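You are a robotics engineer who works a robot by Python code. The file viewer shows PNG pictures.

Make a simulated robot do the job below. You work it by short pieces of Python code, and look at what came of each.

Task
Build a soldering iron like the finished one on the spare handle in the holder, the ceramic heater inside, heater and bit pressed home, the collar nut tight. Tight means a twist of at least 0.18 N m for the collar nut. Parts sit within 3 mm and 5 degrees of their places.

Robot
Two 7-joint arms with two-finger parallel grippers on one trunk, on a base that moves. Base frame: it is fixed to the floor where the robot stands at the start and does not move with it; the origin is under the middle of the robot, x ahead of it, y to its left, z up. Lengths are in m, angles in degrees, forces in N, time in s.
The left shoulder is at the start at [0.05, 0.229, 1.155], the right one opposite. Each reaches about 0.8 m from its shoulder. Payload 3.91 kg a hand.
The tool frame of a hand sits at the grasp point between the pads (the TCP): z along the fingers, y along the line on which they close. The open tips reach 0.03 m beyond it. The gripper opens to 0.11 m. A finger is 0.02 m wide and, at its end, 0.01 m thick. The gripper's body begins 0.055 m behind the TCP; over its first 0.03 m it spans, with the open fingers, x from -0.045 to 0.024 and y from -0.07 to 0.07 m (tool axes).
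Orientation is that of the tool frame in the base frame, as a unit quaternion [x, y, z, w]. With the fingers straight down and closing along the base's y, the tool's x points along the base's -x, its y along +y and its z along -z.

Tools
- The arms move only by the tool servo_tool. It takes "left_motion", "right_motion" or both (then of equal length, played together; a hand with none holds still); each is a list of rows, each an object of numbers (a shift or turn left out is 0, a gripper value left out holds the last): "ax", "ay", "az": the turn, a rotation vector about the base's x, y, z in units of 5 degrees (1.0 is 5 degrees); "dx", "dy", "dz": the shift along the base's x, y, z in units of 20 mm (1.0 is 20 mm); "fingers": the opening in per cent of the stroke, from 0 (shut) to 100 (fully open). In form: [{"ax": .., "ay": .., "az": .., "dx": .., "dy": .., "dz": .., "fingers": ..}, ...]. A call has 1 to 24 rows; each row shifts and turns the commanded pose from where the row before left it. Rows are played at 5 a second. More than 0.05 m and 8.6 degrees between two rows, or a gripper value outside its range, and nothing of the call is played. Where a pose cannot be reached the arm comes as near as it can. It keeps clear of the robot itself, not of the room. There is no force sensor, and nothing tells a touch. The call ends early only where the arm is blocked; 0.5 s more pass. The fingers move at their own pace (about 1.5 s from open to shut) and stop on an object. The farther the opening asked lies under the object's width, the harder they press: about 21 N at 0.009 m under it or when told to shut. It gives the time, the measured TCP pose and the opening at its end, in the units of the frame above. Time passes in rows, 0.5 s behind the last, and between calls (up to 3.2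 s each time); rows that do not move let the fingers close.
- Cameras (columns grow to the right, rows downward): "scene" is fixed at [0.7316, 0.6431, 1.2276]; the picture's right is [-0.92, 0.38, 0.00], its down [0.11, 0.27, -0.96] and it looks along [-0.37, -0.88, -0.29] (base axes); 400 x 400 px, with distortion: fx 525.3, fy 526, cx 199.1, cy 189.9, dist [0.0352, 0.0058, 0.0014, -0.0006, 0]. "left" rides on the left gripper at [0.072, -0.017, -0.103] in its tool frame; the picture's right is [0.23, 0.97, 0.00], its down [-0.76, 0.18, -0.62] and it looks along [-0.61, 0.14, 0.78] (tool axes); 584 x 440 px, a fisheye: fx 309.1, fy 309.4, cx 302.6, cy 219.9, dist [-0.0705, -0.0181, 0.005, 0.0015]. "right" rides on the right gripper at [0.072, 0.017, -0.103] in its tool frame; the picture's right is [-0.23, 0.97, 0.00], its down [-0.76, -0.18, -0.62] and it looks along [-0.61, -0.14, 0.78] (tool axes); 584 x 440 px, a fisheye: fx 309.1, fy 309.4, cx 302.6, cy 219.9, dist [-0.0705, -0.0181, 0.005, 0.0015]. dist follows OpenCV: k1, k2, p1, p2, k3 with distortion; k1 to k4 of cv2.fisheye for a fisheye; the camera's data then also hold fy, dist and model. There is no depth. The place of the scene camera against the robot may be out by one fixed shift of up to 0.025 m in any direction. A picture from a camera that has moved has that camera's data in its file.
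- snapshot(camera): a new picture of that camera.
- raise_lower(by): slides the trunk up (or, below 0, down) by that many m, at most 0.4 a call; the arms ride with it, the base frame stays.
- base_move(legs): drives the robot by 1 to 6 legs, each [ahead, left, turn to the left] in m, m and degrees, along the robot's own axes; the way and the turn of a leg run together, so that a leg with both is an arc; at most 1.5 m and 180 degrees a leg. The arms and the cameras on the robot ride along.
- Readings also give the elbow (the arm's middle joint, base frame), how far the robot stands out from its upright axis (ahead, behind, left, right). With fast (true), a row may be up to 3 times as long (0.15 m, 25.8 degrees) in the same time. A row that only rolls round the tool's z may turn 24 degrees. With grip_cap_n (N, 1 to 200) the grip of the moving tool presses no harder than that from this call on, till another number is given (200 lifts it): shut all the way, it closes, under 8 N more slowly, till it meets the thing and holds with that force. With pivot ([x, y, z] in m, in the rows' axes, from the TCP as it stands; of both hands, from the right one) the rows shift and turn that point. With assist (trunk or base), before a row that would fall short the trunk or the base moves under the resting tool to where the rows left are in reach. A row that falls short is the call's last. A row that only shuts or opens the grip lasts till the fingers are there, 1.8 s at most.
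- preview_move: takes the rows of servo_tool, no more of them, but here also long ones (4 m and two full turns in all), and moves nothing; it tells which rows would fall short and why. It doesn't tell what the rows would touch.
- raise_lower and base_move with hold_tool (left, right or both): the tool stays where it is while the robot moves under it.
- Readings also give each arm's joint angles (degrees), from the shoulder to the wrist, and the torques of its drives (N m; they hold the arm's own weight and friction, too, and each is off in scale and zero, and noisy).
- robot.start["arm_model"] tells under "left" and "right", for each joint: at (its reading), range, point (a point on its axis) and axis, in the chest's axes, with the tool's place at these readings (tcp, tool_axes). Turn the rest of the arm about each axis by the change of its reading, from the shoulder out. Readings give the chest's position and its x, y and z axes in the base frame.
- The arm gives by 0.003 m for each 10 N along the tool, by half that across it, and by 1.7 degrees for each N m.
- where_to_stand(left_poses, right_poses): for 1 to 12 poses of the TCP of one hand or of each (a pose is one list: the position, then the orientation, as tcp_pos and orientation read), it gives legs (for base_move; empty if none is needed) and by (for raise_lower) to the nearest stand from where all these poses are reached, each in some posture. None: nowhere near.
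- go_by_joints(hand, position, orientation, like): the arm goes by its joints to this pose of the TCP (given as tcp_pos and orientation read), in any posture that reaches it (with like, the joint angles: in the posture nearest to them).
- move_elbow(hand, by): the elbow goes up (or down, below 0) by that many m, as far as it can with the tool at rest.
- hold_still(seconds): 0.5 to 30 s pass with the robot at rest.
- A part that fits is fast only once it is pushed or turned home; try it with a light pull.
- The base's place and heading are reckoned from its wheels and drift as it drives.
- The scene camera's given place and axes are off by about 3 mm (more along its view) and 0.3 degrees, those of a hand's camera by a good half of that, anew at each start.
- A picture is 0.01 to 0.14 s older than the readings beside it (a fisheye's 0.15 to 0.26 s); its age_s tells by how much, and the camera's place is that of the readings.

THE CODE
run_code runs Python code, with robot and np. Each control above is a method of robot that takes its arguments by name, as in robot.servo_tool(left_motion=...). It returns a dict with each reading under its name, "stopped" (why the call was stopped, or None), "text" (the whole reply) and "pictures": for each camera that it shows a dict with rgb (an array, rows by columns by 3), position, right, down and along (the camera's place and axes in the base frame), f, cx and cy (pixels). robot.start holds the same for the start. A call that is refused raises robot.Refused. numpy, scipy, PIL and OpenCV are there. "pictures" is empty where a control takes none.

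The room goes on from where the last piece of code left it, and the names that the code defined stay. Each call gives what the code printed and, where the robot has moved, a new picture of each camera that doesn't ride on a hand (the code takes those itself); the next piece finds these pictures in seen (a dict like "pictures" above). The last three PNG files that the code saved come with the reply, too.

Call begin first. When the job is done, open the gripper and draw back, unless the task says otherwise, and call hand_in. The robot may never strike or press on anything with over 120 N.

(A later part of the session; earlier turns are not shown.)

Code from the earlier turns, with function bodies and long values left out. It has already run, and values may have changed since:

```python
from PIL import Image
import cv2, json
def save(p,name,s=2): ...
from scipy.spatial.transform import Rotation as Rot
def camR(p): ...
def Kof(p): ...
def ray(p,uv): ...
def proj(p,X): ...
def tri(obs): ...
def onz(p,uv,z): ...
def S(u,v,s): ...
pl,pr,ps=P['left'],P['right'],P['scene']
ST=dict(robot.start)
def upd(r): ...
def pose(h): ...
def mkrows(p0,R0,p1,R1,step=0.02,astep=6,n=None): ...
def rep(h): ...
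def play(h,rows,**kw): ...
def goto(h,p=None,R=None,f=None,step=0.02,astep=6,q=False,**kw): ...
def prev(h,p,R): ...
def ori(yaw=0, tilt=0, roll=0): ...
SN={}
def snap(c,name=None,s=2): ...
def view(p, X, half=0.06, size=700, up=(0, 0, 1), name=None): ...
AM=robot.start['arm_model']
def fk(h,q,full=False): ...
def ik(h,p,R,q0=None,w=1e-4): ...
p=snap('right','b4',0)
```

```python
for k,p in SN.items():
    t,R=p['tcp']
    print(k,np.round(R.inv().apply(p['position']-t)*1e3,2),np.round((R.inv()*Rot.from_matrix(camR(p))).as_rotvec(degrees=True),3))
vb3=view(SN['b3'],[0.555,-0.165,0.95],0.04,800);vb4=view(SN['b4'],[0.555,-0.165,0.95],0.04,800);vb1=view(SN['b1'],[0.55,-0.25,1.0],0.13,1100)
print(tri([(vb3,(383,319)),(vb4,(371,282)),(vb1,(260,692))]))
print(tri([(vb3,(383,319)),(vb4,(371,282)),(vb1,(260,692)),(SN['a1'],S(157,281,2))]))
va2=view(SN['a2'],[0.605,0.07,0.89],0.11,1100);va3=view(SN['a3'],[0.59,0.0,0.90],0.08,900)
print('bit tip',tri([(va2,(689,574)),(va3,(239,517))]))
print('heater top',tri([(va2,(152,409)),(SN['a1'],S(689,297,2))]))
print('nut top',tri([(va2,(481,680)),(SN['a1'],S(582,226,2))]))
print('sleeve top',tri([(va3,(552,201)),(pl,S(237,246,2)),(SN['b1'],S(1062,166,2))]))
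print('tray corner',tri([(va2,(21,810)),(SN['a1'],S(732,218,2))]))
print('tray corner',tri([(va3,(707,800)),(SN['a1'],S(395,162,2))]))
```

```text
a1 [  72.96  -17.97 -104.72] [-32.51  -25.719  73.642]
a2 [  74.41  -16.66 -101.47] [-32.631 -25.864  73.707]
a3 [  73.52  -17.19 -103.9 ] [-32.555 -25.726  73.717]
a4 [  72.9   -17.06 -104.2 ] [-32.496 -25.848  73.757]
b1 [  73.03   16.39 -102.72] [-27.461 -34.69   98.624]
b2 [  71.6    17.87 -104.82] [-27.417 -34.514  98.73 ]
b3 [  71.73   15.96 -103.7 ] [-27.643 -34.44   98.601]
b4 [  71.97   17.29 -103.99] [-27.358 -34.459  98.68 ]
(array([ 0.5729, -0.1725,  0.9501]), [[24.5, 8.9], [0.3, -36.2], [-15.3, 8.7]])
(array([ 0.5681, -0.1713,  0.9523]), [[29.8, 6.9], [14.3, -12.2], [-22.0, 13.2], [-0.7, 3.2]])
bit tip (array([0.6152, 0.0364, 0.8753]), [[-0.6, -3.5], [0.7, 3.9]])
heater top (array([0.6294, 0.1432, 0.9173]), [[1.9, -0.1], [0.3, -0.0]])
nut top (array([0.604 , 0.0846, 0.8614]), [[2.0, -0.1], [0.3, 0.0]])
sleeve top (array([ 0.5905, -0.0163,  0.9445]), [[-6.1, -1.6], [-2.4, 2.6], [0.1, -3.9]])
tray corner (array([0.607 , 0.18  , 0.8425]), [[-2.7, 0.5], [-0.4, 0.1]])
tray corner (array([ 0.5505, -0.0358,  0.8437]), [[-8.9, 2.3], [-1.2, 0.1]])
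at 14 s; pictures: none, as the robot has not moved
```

```python
print(robot.snapshot(camera='right').keys())
ims=[]
for i in range(3):
    r=upd(robot.hold_still(seconds=0.7)); p=snap('right'); ims.append(p)
    print(ST['right_tcp_pos'],ST['right_orientation'],p['position'],p['along'],ST['right_joint angles'],ST['right_joint torques'],ST['chest position'],ST['robot x, y, heading'])
print(SN['b4']['position'],SN['b4']['along'])
def gray(p): return cv2.cvtColor(p['rgb'].astype(np.uint8),cv2.COLOR_RGB2GRAY).astype(np.float32)
for p in ims: print(cv2.phaseCorrelate(gray(SN['b4'])[20:200,220:400].copy(),gray(p)[20:200,220:400].copy(),cv2.createHanningWindow((180,180),cv2.CV_32F)))
```

```text
dict_keys(['stopped', 'text', 'taken', 'pictures'])
[0.5495, -0.1504, 1.0204] [0.131, 0.987, -0.011, 0.087] [ 0.4679 -0.1108  1.1101] [ 0.6725 -0.3254 -0.6646] [91.1, 30.7, -82.1, 84.6, -99.3, 94.6, -112.1] [14.35, 0.16, 5.69, 0.34, -0.23, -0.04, -0.03] [-0.0005, -0.0002, 1.1556] [0.0028, 0.0026, 0.0]
[0.5495, -0.1505, 1.0203] [0.131, 0.987, -0.011, 0.087] [ 0.468  -0.1109  1.1101] [ 0.6725 -0.3256 -0.6646] [91.1, 30.7, -82.1, 84.6, -99.3, 94.6, -112.1] [13.99, -0.18, 5.65, 0.17, -0.17, -0.04, -0.02] [-0.0005, -0.0002, 1.1556] [0.0028, 0.0026, 0.0]
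[0.5495, -0.1505, 1.0203] [0.131, 0.987, -0.011, 0.087] [ 0.468  -0.1109  1.1101] [ 0.6724 -0.3256 -0.6646] [91.0, 30.7, -82.1, 84.6, -99.3, 94.6, -112.1] [14.07, -0.52, 5.65, 0.18, -0.22, -0.04, -0.04] [-0.0005, -0.0002, 1.1556] [0.0028, 0.0026, 0.0]
[ 0.4681 -0.1113  1.11  ] [ 0.6719 -0.3249 -0.6655]
((0.022347314331398138, 0.3191064354151507), 1.0436656012947176)
((0.14670529832338275, 0.11237828454743237), 1.007755349536001)
((0.23032594745203028, 0.1269635472468309), 1.0250677667429418)
at 17 s; pictures: scene
```

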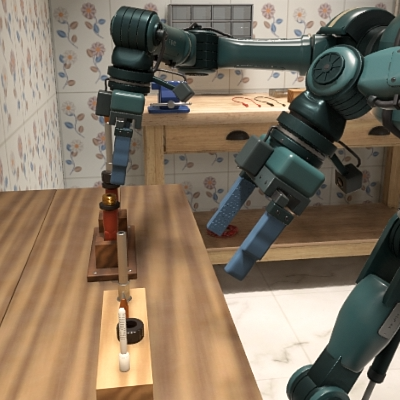

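```python
for uv in [(150,268),(600,228),(900,262),(1130,316)]: print('edge',onz(pr,S(*uv,2),0.80))
print('leg feet',onz(pr,S(412,130,2),0.0),onz(pr,S(850,150,2),0.0),'base front',onz(pr,S(590,10,2),0.1))
def ikpath(h,poses,q0,shift=np.zeros(3)):
    rg=np.array(AM[h]['range']);out=[];q=np.array(q0,float)
    for p,R in poses:
        q,e=ik(h,np.array(p)-shift,R,q); out.append((q,e))
        print('   ',np.round(q),'err %.4f'%e,'margin %.0f'%np.min(np.minimum(q-rg[:,0],rg[:,1]-q)))
    return out
H=np.array([0.568,-0.171,0.952])
for sh in ([0,0,0],[0,-0.12,0]):
    print(sh)
    ikpath('left',[([0.629,0.143,0.88],ori(-15,45)),([0.604,0.085,0.86],ori(-15,45)),(H+[0,0,0.13],ori(-60,45))]+[(H+[0,0,0.01],ori(y,45)) for y in (-120,-105,-75,-45,-15,15)],ST['left_joint angles'],np.array(sh))
```

```text
edge [ 0.2779 -0.5979  0.8   ]
edge [ 0.39   -0.1725  0.8   ]
edge [0.4587 0.0667 0.8   ]
edge [0.5467 0.4092 0.8   ]
leg feet [ 0.3232 -0.5622  0.    ] [0.5591 0.3233 0.    ] base front [ 0.1798 -0.1481  0.1   ]
[0, 0, 0]
    [  84.   35. -107.   86. -137.   39. -116.] err 0.0000 margin 27
    [  80.   28. -105.   88. -145.   46. -107.] err 0.0000 margin 19
    [  97.    0.  -89.   65.  -90.   49. -172.] err 0.0018 margin 0
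    [  91.  -21. -147.   17. -164.  -75. -100.] err 0.0342 margin 0
    [  94.  -20. -147.   22. -164.  -66.  -90.] err 0.0105 margin 0
    [ 109.  -16. -147.   56. -159.  -28.  -72.] err 0.0000 margin 0
    [ 108.  -11. -129.   69.  -93.   21. -129.] err 0.0000 margin 12
    [ 109.  -21. -131.   65. -103.   43.  -91.] err 0.0000 margin 2
    [  81.  -23.  -90.   49. -143.   84.  -90.] err 0.0118 margin 0
[0, -0.12, 0]
    [  86.   48. -111.   85. -125.   28. -132.] err 0.0000 margin 36
    [  80.   45. -106.   91. -141.   36. -118.] err 0.0000 margin 23
    [  97.   21.  -89.   85.  -90.   49. -172.] err 0.0080 margin 0
    [  96.   -7. -147.   30. -164.  -80. -109.] err 0.0186 margin 0
    [ 104.   -3. -147.   47. -164.  -62. -101.] err 0.0019 margin 0
    [ 115.    2. -147.   74. -157.  -26.  -87.] err 0.0000 margin 0
    [ 121.   -2. -147.   88. -135.    4.  -81.] err 0.0000 margin 0
    [ 123.  -11. -145.   89. -115.   29.  -70.] err 0.0000 margin 2
    [ 121.  -22. -145.   77.  -89.   49.  -66.] err 0.0000 margin 1
at 17 s; pictures: none, as the robot has not moved
```

```python
def ikm(h,p,R,q0,it=60):
    # fast damped IK that also centres the joints
    rg=np.array(AM[h]['range']);mid=rg.mean(1);hw=(rg[:,1]-rg[:,0])/2;q=np.array(q0,float)
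    for i in range(it):
        pp,RR,pts,axs=fk(h,q,True)
        e=np.r_[p-pp,0.2*(R*Rot.from_matrix(RR).inv()).as_rotvec()]
        J=np.r_[np.cross(axs,pp-pts).T,0.2*axs.T]
        Ji=J.T@np.linalg.inv(J@J.T+1e-5*np.eye(6))
        g=-((q-mid)/hw)**7*0.15*(i<it-8)
        dq=Ji@e+(np.eye(7)-Ji@J)@g
        dq*=min(1,0.3/np.abs(dq).max())
        q=np.clip(q+np.degrees(dq),rg[:,0],rg[:,1])
    return q,np.linalg.norm(e),np.min(np.minimum(q-rg[:,0],rg[:,1]-q))
for h in('left','right'):
  for roll in (0,180):
    for sh in ([0,0,0],[0,-0.12 if h=='left' else 0.12,-0.1]):
        s=''
        for y in (15,-15,-45,-75,-105):
            best=(-1,)
            for q0 in([90,35,-90,100,-120,70,-100],[60,35,-60,100,0,-40,-90],[60,35,-60,100,-90,60,90],[60,35,-60,100,0,-40,90]):
                q,e,m=ikm(h,H+[0,0,0.01]-np.array(sh),ori(y,45,roll),q0,35)
                if e<1e-3 and m>best[0]: best=(m,q)
            s+=' %d:%s'%(y,'--' if best[0]<0 else '%d%s'%(best[0],np.round(best[1]).astype(int).tolist()))
        print(h,roll,sh,s)
```

```text
left 0 [0, 0, 0]  15:-- -15:11[76, -11, -83, 65, 34, -71, 66] -45:21[83, -2, -91, 69, 59, -47, 36] -75:17[70, -4, -65, 56, -103, 57, 155] -105:--
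left 0 [0, -0.12, -0.1]  15:20[106, -2, -103, 77, -117, 84, -83] -15:34[102, 11, -97, 90, -121, 67, -107] -45:43[94, 20, -89, 89, 73, -53, 31] -75:42[95, 20, -90, 75, 112, -51, -26] -105:29[85, 6, -67, 47, -68, 83, 115]
left 180 [0, 0, 0]  15:-- -15:11[84, -11, -93, 65, -137, 67, 72] -45:21[82, -2, -90, 69, -122, 48, 36] -75:20[75, -3, -74, 56, -95, 53, -25] -105:--
left 180 [0, -0.12, -0.1]  15:21[105, -2, -101, 77, -118, 85, 97] -15:34[98, 12, -92, 90, -124, 71, 70] -45:42[86, 19, -78, 89, -113, 60, 27] -75:40[82, 17, -69, 75, -86, 63, -22] -105:30[87, 7, -72, 47, -63, 82, -66]
right 0 [0, 0, 0]  15:36[76, 49, -83, 107, 45, -58, 53] -15:28[71, 37, -77, 105, 31, -87, 79] -45:23[98, 22, -112, 92, -124, 91, -62] -75:14[99, 10, -117, 70, -105, 100, -47] -105:3[93, -1, -118, 40, -93, 111, -39]
right 0 [0, 0.12, -0.1]  15:38[88, 65, -80, 105, 70, -58, 30] -15:36[100, 57, -95, 108, -126, 74, -108] -45:23[108, 43, -106, 99, -122, 92, -80] -75:13[112, 28, -117, 81, -106, 102, -59] -105:4[109, 16, -124, 55, -90, 111, -47]
right 180 [0, 0, 0]  15:36[79, 49, -88, 107, 46, -56, -125] -15:28[72, 37, -78, 105, 32, -86, -100] -45:28[103, 20, -119, 92, 61, -87, -59] -75:15[100, 9, -119, 70, 77, -99, -46] -105:4[94, -2, -120, 40, 88, -111, -39]
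right 180 [0, 0.12, -0.1]  15:38[75, 63, -64, 105, -113, 63, 27] -15:34[90, 56, -83, 108, -129, 79, 68] -45:27[114, 41, -114, 99, 62, -88, -77] -75:14[113, 28, -119, 81, 75, -101, -59] -105:4[109, 16, -124, 55, 90, -111, -47]
at 17 s; pictures: none, as the robot has not moved
```

```python
goto('right',[0.48,-0.14,1.08],ori(-15,15,0),q=True)
goto('right',[0.36,-0.14,1.12],ori(0,15,0))
goto('left',[0.47,0.27,1.16],ori(-15,35,0))
r=upd(robot.base_move(legs=[[0,-0.11,0]]));print(r['text'])
r=upd(robot.raise_lower(by=-0.08));print(r['text'])
CMD={h:pose(h) for h in('left','right')}
```

```text
right t 19.7 pos [ 0.358  -0.1403  1.1181] err mm [-2.  -0.3 -1.9] rot err [ 0.14 -0.29 -0.21] w 0.1099 stop None
   q [105.4, 43.7, -74.4, 126.4, -80.5, 102.5, -95.9] tq [10.13, -1.0, 4.9, -1.77, -0.24, 0.09, 0.05]
left t 22.1 pos [0.4693 0.27   1.1595] err mm [-0.7  0.  -0.5] rot err [ 0.05  0.02 -0.04] w 0.11 stop None
   q [121.0, 67.6, -94.6, 115.3, -88.4, 77.5, -145.3] tq [8.51, -4.14, 5.66, -1.45, -0.49, -0.49, 0.16]
time_s: 24.0
left_tcp_pos: [0.4691, 0.1617, 1.16]
left_orientation: [0.124, 0.946, -0.038, 0.298]
left_gripper_width: 0.11
left_joint angles: [120.9, 67.5, -94.6, 115.3, -88.5, 77.5, -145.3]
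left_joint torques: [8.14, -3.68, 5.41, -1.81, -0.38, -0.53, 0.1]
left_elbow: [0.1674, 0.3984, 1.2211]
right_tcp_pos: [0.3595, -0.2494, 1.1183]
right_orientation: [0.003, 0.991, 0.0, 0.132]
right_gripper_width: 0.1099
right_joint angles: [105.4, 43.6, -74.4, 126.3, -80.4, 102.6, -95.9]
right_joint torques: [10.03, -1.08, 4.46, -2.18, -0.24, -0.06, 0.02]
right_elbow: [0.2779, -0.5413, 1.2201]
trunk travel left (down, up): [-0.374, 0.129]
robot x, y, heading: [-0.0005, -0.1065, 0.2]
stands out: [0.511, 0.295, 0.571, 0.494]
chest position: [-0.0011, -0.1094, 1.154]
chest axes: [[1.0, 0.0007, 0.0], [-0.0007, 1.0, 0.0003], [0.0, -0.0003, 1.0]]
time_s: 25.5
left_tcp_pos: [0.4691, 0.1623, 1.08]
left_orientation: [0.125, 0.946, -0.039, 0.298]
left_gripper_width: 0.11
left_joint angles: [120.3, 67.6, -94.0, 115.4, -88.7, 77.6, -145.2]
left_joint torques: [7.99, -3.64, 5.22, -1.33, -0.48, -0.65, 0.16]
left_elbow: [0.1673, 0.3996, 1.1437]
right_tcp_pos: [0.3592, -0.2503, 1.0389]
right_orientation: [0.003, 0.991, 0.0, 0.134]
right_gripper_width: 0.1099
right_joint angles: [105.1, 43.6, -74.2, 126.4, -80.7, 102.6, -95.8]
right_joint torques: [9.02, -0.77, 4.06, -1.93, -0.36, -0.09, 0.02]
right_elbow: [0.2775, -0.5367, 1.1416]
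trunk travel left (down, up): [-0.294, 0.209]
robot x, y, heading: [-0.0005, -0.1068, 0.2]
stands out: [0.511, 0.295, 0.571, 0.494]
chest position: [-0.0018, -0.1095, 1.0754]
chest axes: [[1.0, 0.0007, 0.0001], [-0.0007, 1.0, 0.0001], [-0.0001, -0.0001, 1.0]]
at 26 s; pictures: scene
```

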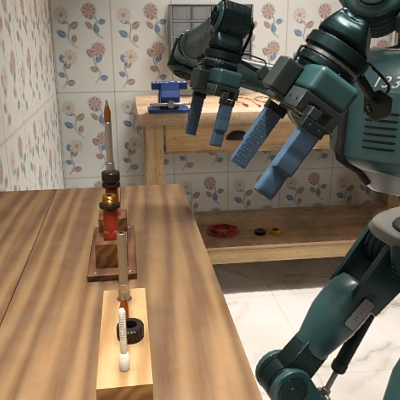

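```python
goto('left',[0.52,0.20,1.16],ori(-30,50,0))
q=np.array(ST['left_joint angles']);ql=q.copy();ql[4]+=180;ql[5]*=-1;ql[6]+=180
print(ql)
try:
    r=upd(robot.go_by_joints(hand='left',position=[0.52,0.20,1.16],orientation=ori(-30,50,0).as_quat().tolist(),like=ql.tolist()));rep('left')
except robot.Refused as e: print(e)
```

```text
left t 27.6 pos [0.5163 0.1959 1.1535] err mm [-3.7 -4.1 -6.5] rot err [0.43 0.83 1.33] w 0.11 stop None
   q [86.6, 63.7, -46.4, 100.3, -90.5, 81.7, -172.5] tq [9.11, 0.78, 4.73, 0.3, -0.23, -0.85, 0.17]
[ 86.6  63.7 -46.4 100.3  89.5 -81.7   7.5]
left t 32.5 pos [0.5201 0.1991 1.1586] err mm [ 0.1 -0.9 -1.4] rot err [0.   0.16 0.18] w 0.11 stop None
   q [86.0, 63.5, -45.4, 98.9, 90.1, -81.0, 5.4] tq [9.68, 0.52, 5.15, 0.16, -0.22, 0.72, 0.08]
at 33 s; pictures: scene
```

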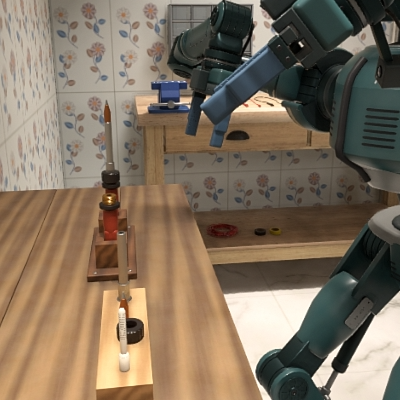

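```python
goto('left',[0.52,0.20,1.0],ori(-15,20,0),f=0)
play('left',[dict(fingers=0)])
p=snap('left','f0',0); print(ST['left_gripper_width'])
def toolcam(h,p):
    q=dict(p)
    if h=='left': q.update(position=np.array([0.072,-0.017,-0.103]))
    else: q.update(position=np.array([0.072,0.017,-0.103]))
    R=RC[h]; q.update(right=R[:,0],down=R[:,1],along=R[:,2]); return q
RC={'left':Rot.from_rotvec([-32.55,-25.79,73.71],degrees=True).as_matrix(),'right':Rot.from_rotvec([-27.47,-34.53,98.66],degrees=True).as_matrix()}
print(RC)
def mark(q,pts,name,col=(255,0,0),gam=1.0,lines=()):
    im=(255*(q['rgb']/255.)**gam).astype(np.uint8).copy()
    for X in pts:
        u,v=proj(q,X);cv2.drawMarker(im,(int(round(u)),int(round(v))),col,cv2.MARKER_CROSS,9,1)
    for L in lines:
        uv=proj(q,np.array(L));cv2.polylines(im,[np.round(uv*16).astype(np.int32)],False,(0,255,0),1,cv2.LINE_AA,4)
    Image.fromarray(im).save(name+'.png')
v=view(toolcam('left',p),[0,0,0.01],0.04,800,up=(0,0,-1))
mark(v,[[0.01,0,z] for z in(-.02,-.01,0,.01,.02,.03)]+[[0,0,0.03]],'v1',gam=0.5)
play('left',[dict(fingers=20)]);play('left',[{}])
p=snap('left','f20',0); print(ST['left_gripper_width'])
v=view(toolcam('left',p),[0,0,0.01],0.04,800,up=(0,0,-1));w=ST['left_gripper_width']/2
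mark(v,[[x,y,z] for z in(-.02,0,.02,.03) for x in(-.01,.01) for y in(-w,w)],'v2',gam=0.5)
```

```text
left t 34.6 pos [0.5205 0.2002 0.9995] err mm [ 0.5  0.2 -0.5] rot err [0.05 0.02 0.19] w 0.0 stop None
   q [78.9, 56.9, -56.5, 97.7, 79.0, -96.2, 21.3] tq [11.77, 0.7, 5.87, 0.84, -0.15, 0.2, 0.17]
0.0
{'left': array([[ 0.2281, -0.7611, -0.6072],
       [ 0.9736,  0.1782,  0.1424],
       [-0.0002, -0.6236,  0.7817]]), 'right': array([[-0.2257, -0.7614, -0.6077],
       [ 0.9742, -0.1766, -0.1405],
       [-0.0003, -0.6238,  0.7816]])}
0.022
at 36 s; pictures: scene, v1.png, v2.png
```

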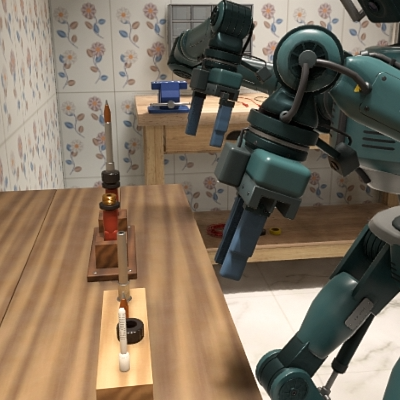

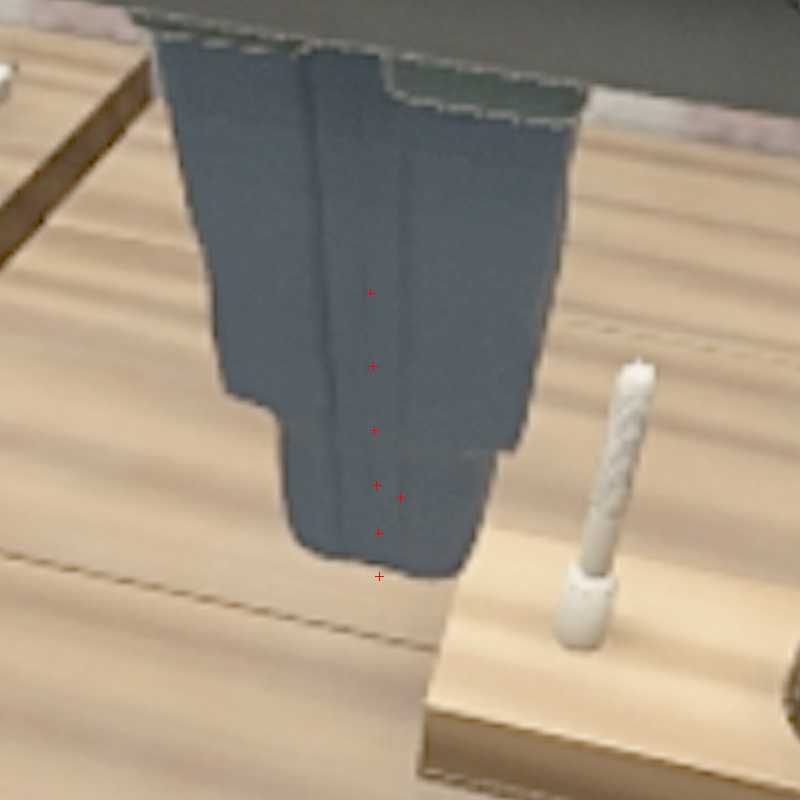

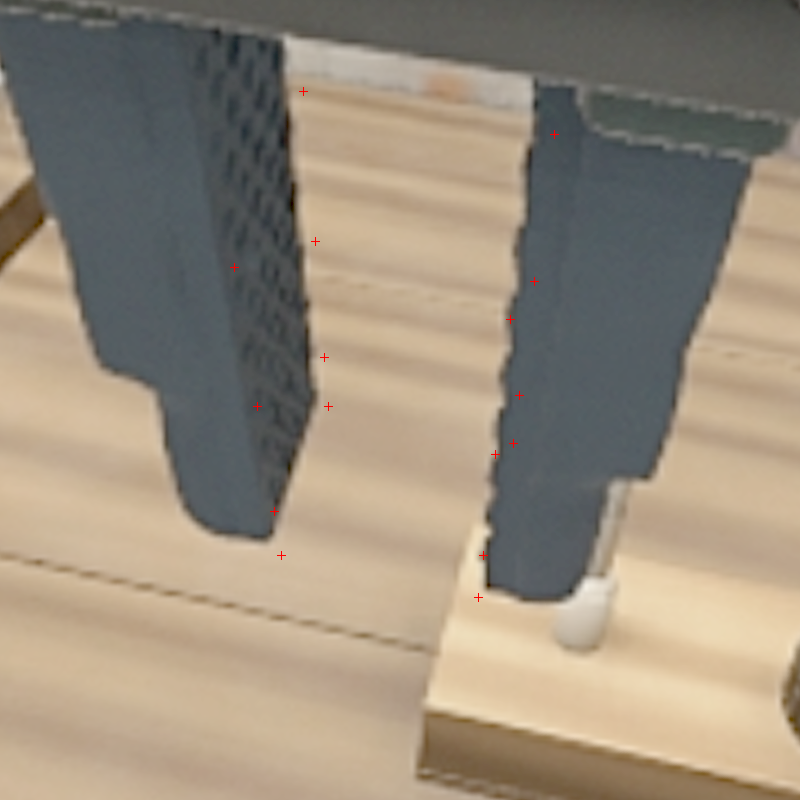

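```python
CAL=[]
def calshot(h,p,R):
    ok=goto(h,p,R,f=100,q=True)
    upd(robot.hold_still(seconds=0.6))
    pic=snap(h);pic['cmd']=CMD[h];pic['hand']=h;CAL.append(pic)
    print(len(CAL)-1,np.round((pose(h)[0]-CMD[h][0])*1e3,1),ST[h+'_joint angles'])
    return ok
for p,y,t in [([0.55,0.16,0.95],-15,45),([0.54,0.08,0.93],-15,45),([0.52,0.01,0.97],-15,45),([0.59,0.07,1.02],-15,20),([0.60,0.12,1.02],-50,25),([0.58,0.20,0.98],-60,45),([0.57,0.05,1.04],-75,35),([0.56,-0.07,1.04],-80,35),([0.535,-0.10,1.02],-55,45),([0.55,-0.12,1.04],-40,20),([0.50,-0.13,1.0],-15,45)]:
    if not calshot('left',p,ori(y,t)): break
Image.fromarray(np.vstack([np.hstack([CAL[min(len(CAL)-1,3*i+j)]['rgb'][::-1,::-1] for j in range(3)]) for i in range(4)]).astype(np.uint8)).save('v1.png')
```

```text
0 [-0.4 -0.8 -0.3] [63.2, 61.7, -55.9, 111.1, 58.9, -64.5, 32.2]
1 [ 0.9 -0.3 -0.2] [63.3, 51.3, -60.3, 115.1, 47.4, -70.8, 44.5]
2 [-1.6 -0.7 -1.3] [69.1, 40.0, -60.8, 117.7, 45.6, -83.9, 52.3]
3 [-1.1  0.6 -0.7] [84.6, 30.7, -58.3, 80.0, 69.3, -99.8, 26.8]
4 [ 1.4  0.3 -1.1] [83.4, 37.3, -54.6, 72.3, 82.4, -94.3, -18.4]
5 [ 0.6 -0.1  1.1] [65.0, 52.5, -40.9, 76.5, 98.5, -80.5, -43.3]
6 [ 0.4 -1.   1.7] [80.1, 33.9, -49.1, 75.4, 93.2, -93.2, -35.1]
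7 [ 0.4 -0.3 -0.3] [81.5, 20.3, -53.0, 74.0, 89.3, -89.5, -29.0]
8 [ 0.2  0.3 -0.7] [74.0, 25.3, -54.0, 97.7, 71.0, -75.3, 8.4]
9 [ 0.3 -0.5  0.4] [89.9, 8.6, -61.5, 73.3, 73.2, -98.5, 19.7]
10 [ 0.8 -2.4  0.6] [81.0, 15.8, -69.3, 107.7, 43.8, -93.6, 65.7]
at 61 s; pictures: scene, v1.png
```

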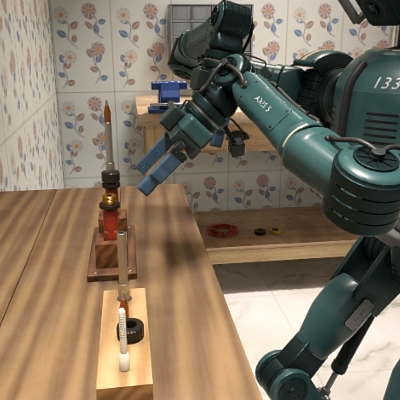

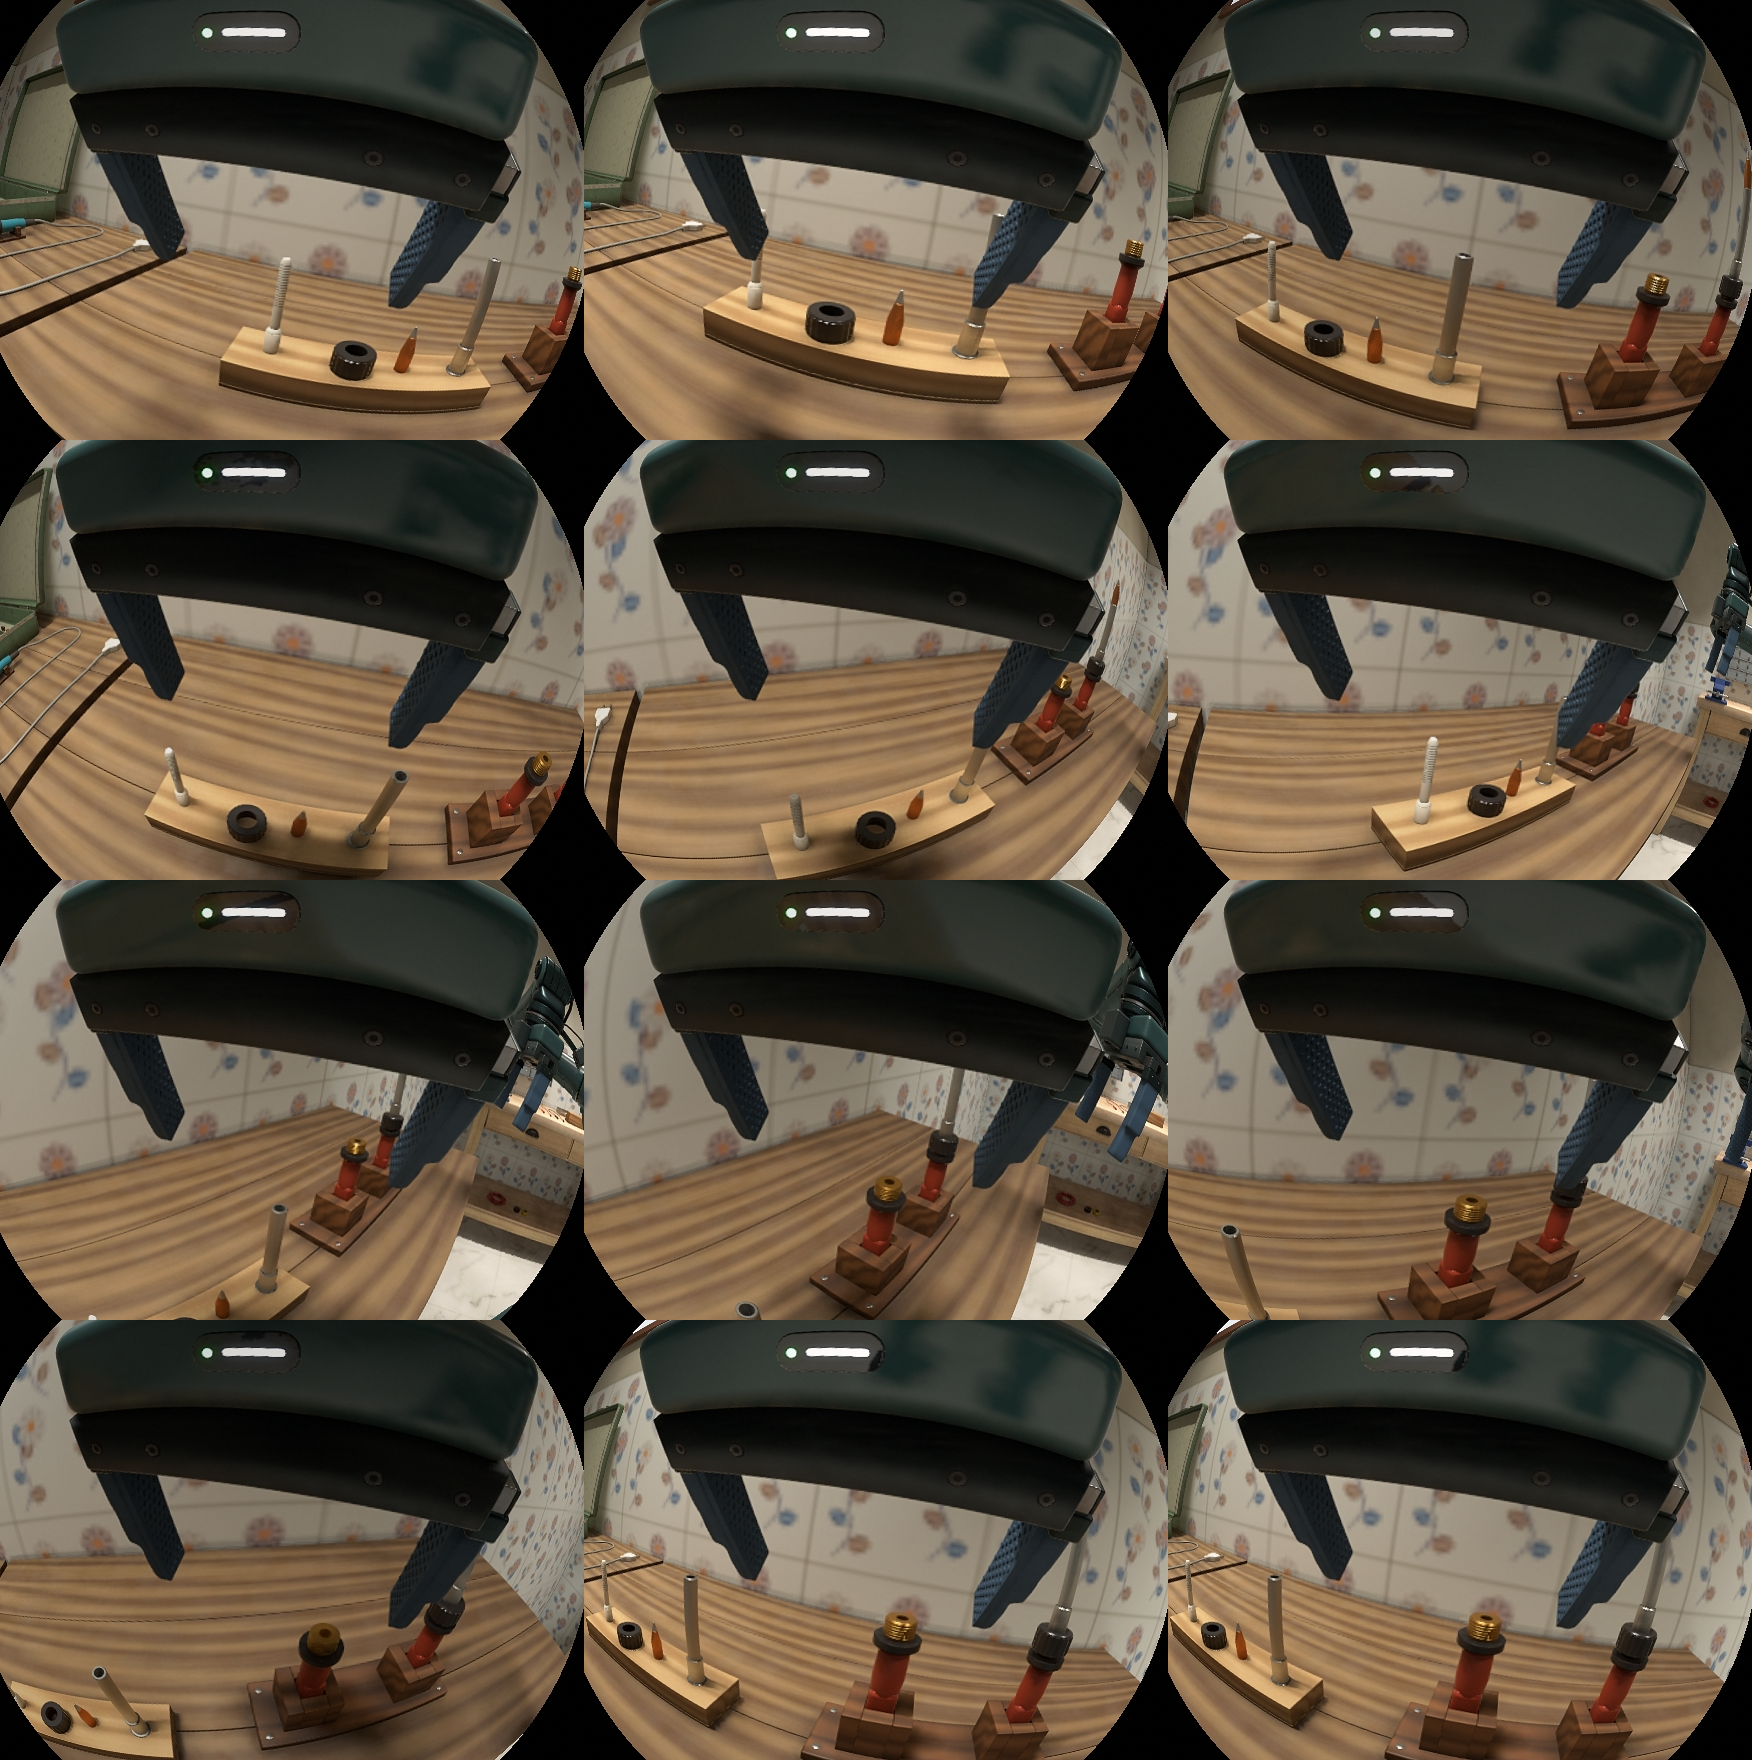

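```python
goto('left',[0.49,0.0,1.04],ori(-15,45),q=True)
goto('left',[0.53,0.16,1.0],ori(-15,45))
print(ST['left_elbow'])
for p,y,t in [([0.44,-0.18,1.02],0,35),([0.49,-0.17,0.99],5,50),([0.53,-0.13,1.04],10,25),([0.50,-0.07,0.99],20,45),([0.45,-0.20,1.08],-10,45)]:
    if not calshot('right',p,ori(y,t)): break
Image.fromarray(np.vstack([np.hstack([CAL[min(len(CAL)-1,11+3*i+j)]['rgb'][::-1,::-1] for j in range(3)]) for i in range(2)]).astype(np.uint8)).save('v1.png')
```

```text
left t 64.6 pos [0.5307 0.1583 1.0012] err mm [ 0.7 -1.7  1.2] rot err [ 0.11 -0.08  0.  ] w 0.11 stop None
   q [68.2, 63.2, -52.6, 114.5, 64.3, -71.6, 32.4] tq [10.4, 2.08, 5.92, 0.67, -0.43, 0.38, 0.07]
[0.1949, 0.388, 1.0324]
11 [ 0.   0.1 -0.4] [102.8, 30.3, -83.5, 120.2, -108.7, 95.4, -92.1]
12 [-0.7  0.9 -0.2] [97.9, 31.4, -91.4, 121.0, -132.6, 84.9, -92.7]
13 [-1.4  0.8  1.2] [103.1, 18.2, -82.9, 88.3, -99.6, 89.2, -119.7]
14 [ 0.8 -0.5  0. ] [97.6, 18.2, -89.3, 106.7, -124.7, 75.6, -105.9]
15 [ 0.2  0.8 -0.1] [113.1, 29.9, -85.7, 119.2, -109.6, 100.3, -85.0]
at 75 s; pictures: scene, v1.png
```

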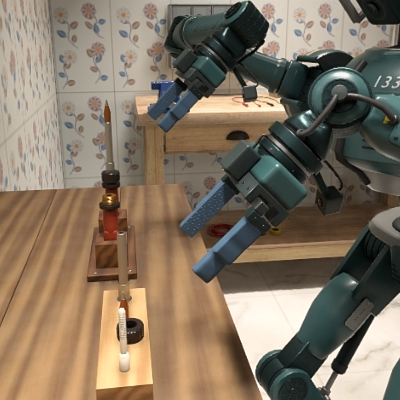

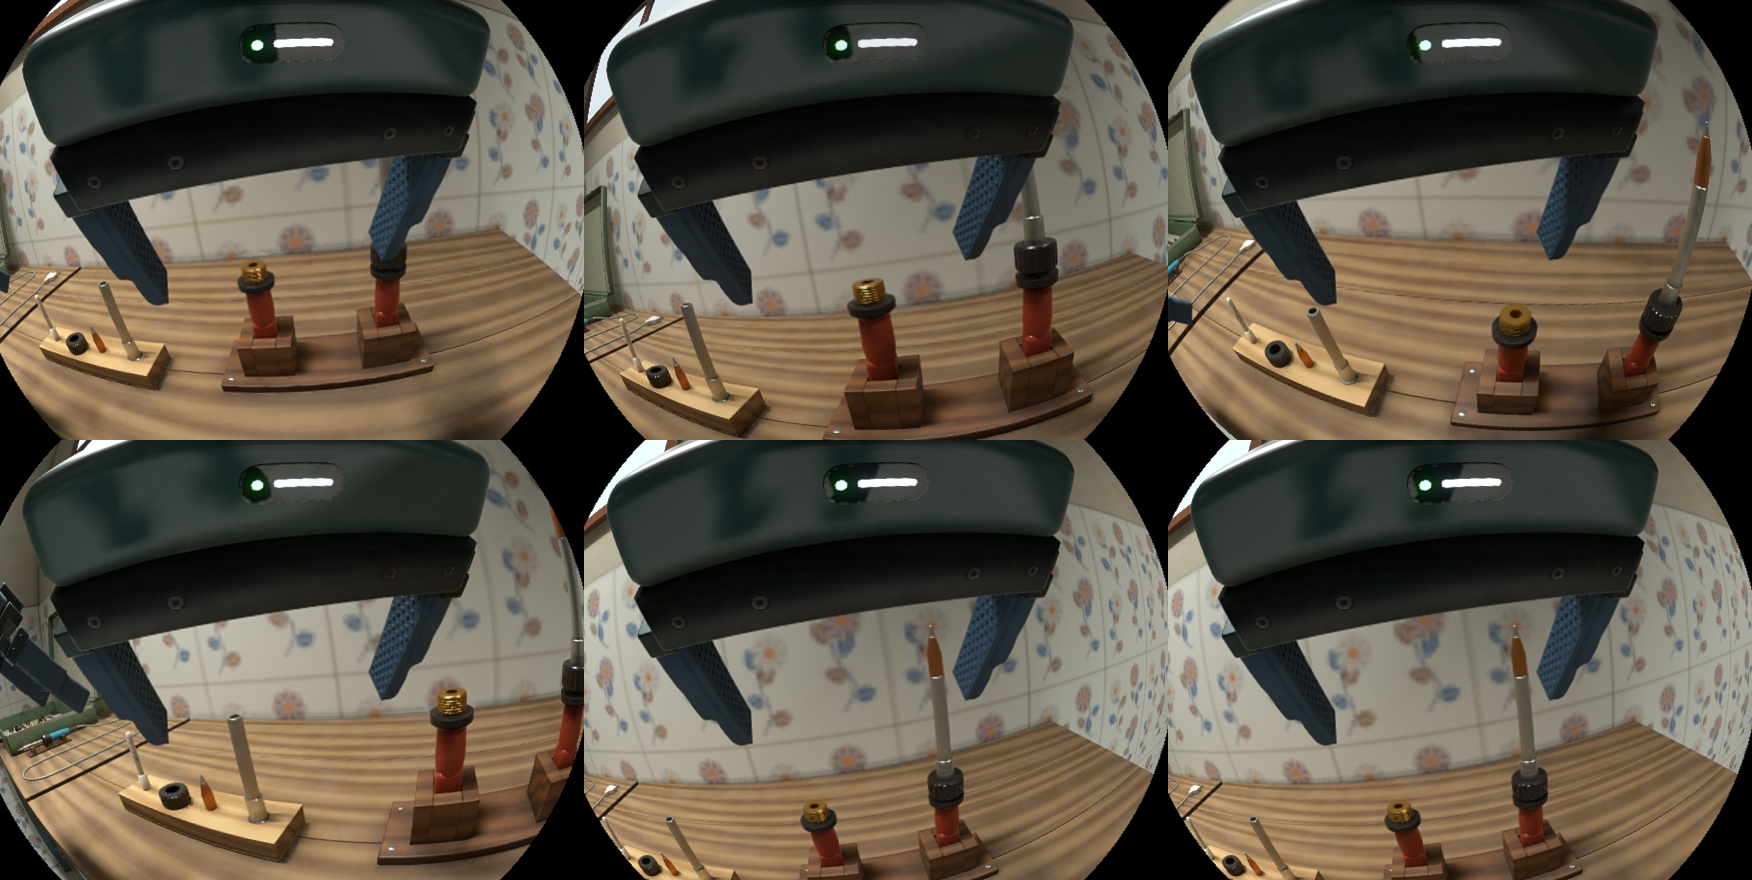

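```python
LM={'sock':[0.569,-0.171,0.951],'sleeve':[0.590,-0.016,0.944],'heater':[0.629,0.143,0.917],'nut':[0.604,0.085,0.861],'bit':[0.615,0.036,0.875],'A':[0.607,0.180,0.843],'B':[0.5505,-0.036,0.843],'s1':[0.5466,-0.1243,0.833]}
VW={}
def sheet(k,name,half=0.0125,pics=None):
    tiles=[];pics=CAL if pics is None else pics
    for i,p in enumerate(pics):
        v=view(p,LM[k],half,250);VW[k,i]=v
        im=(255*(v['rgb']/255.)**0.75).astype(np.uint8);cv2.putText(im,'%s%d'%(k,i),(3,14),0,0.5,(0,255,0),1);tiles.append(im)
    while len(tiles)%4: tiles.append(tiles[0]*0)
    Image.fromarray(np.vstack([np.hstack(tiles[i:i+4]) for i in range(0,len(tiles),4)])).save(name+'.png')
sheet('sock','v1');sheet('sleeve','v2');sheet('nut','v3',0.018)
```

```text
at 75 s; pictures: v1.png, v2.png, v3.png
```

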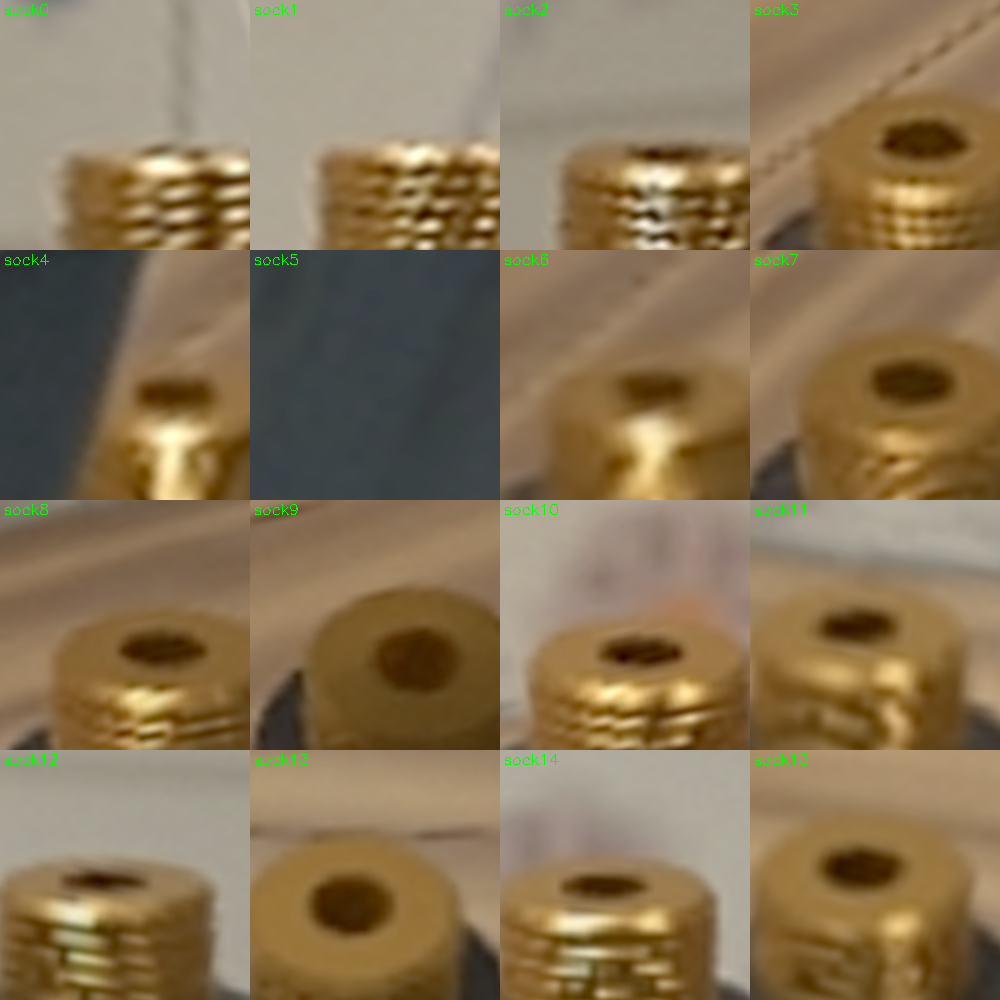

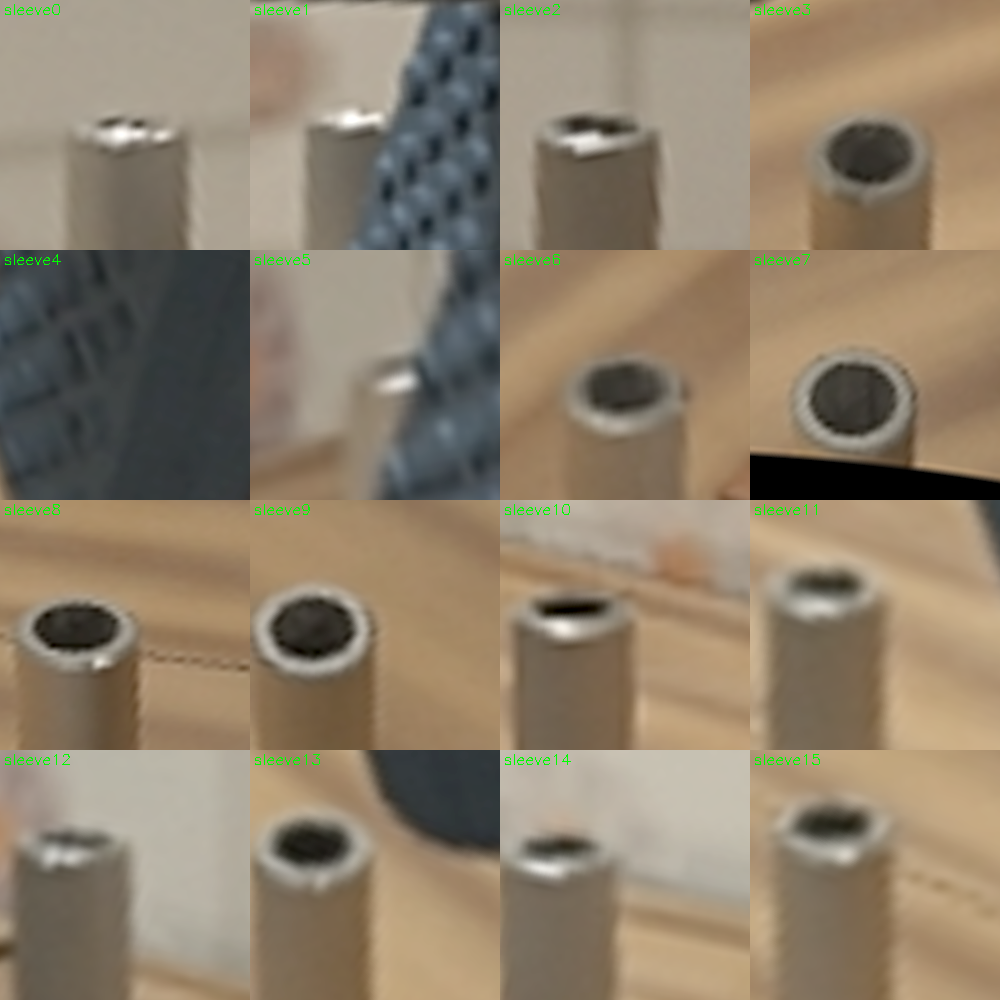

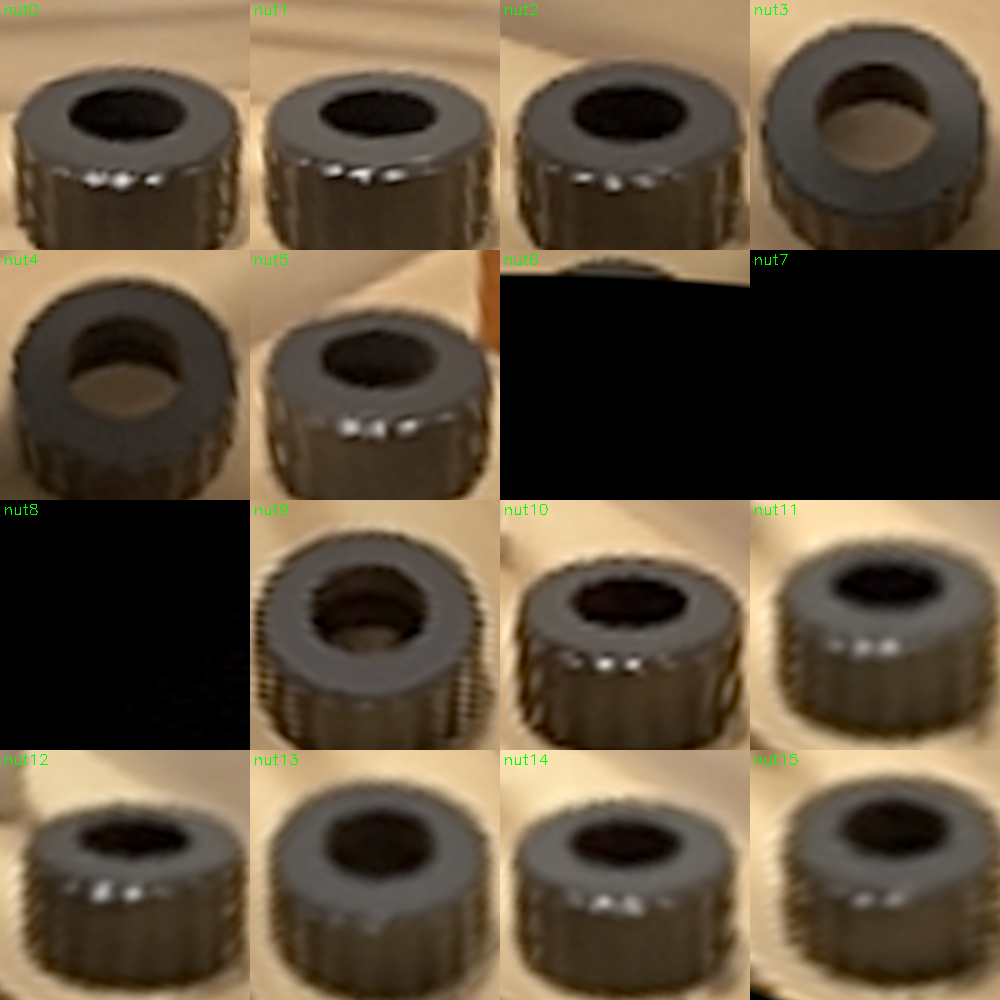

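```python
sheet('heater','v1');sheet('bit','v2');sheet('s1','v3')
```

```text
at 75 s; pictures: v1.png, v2.png, v3.png
```

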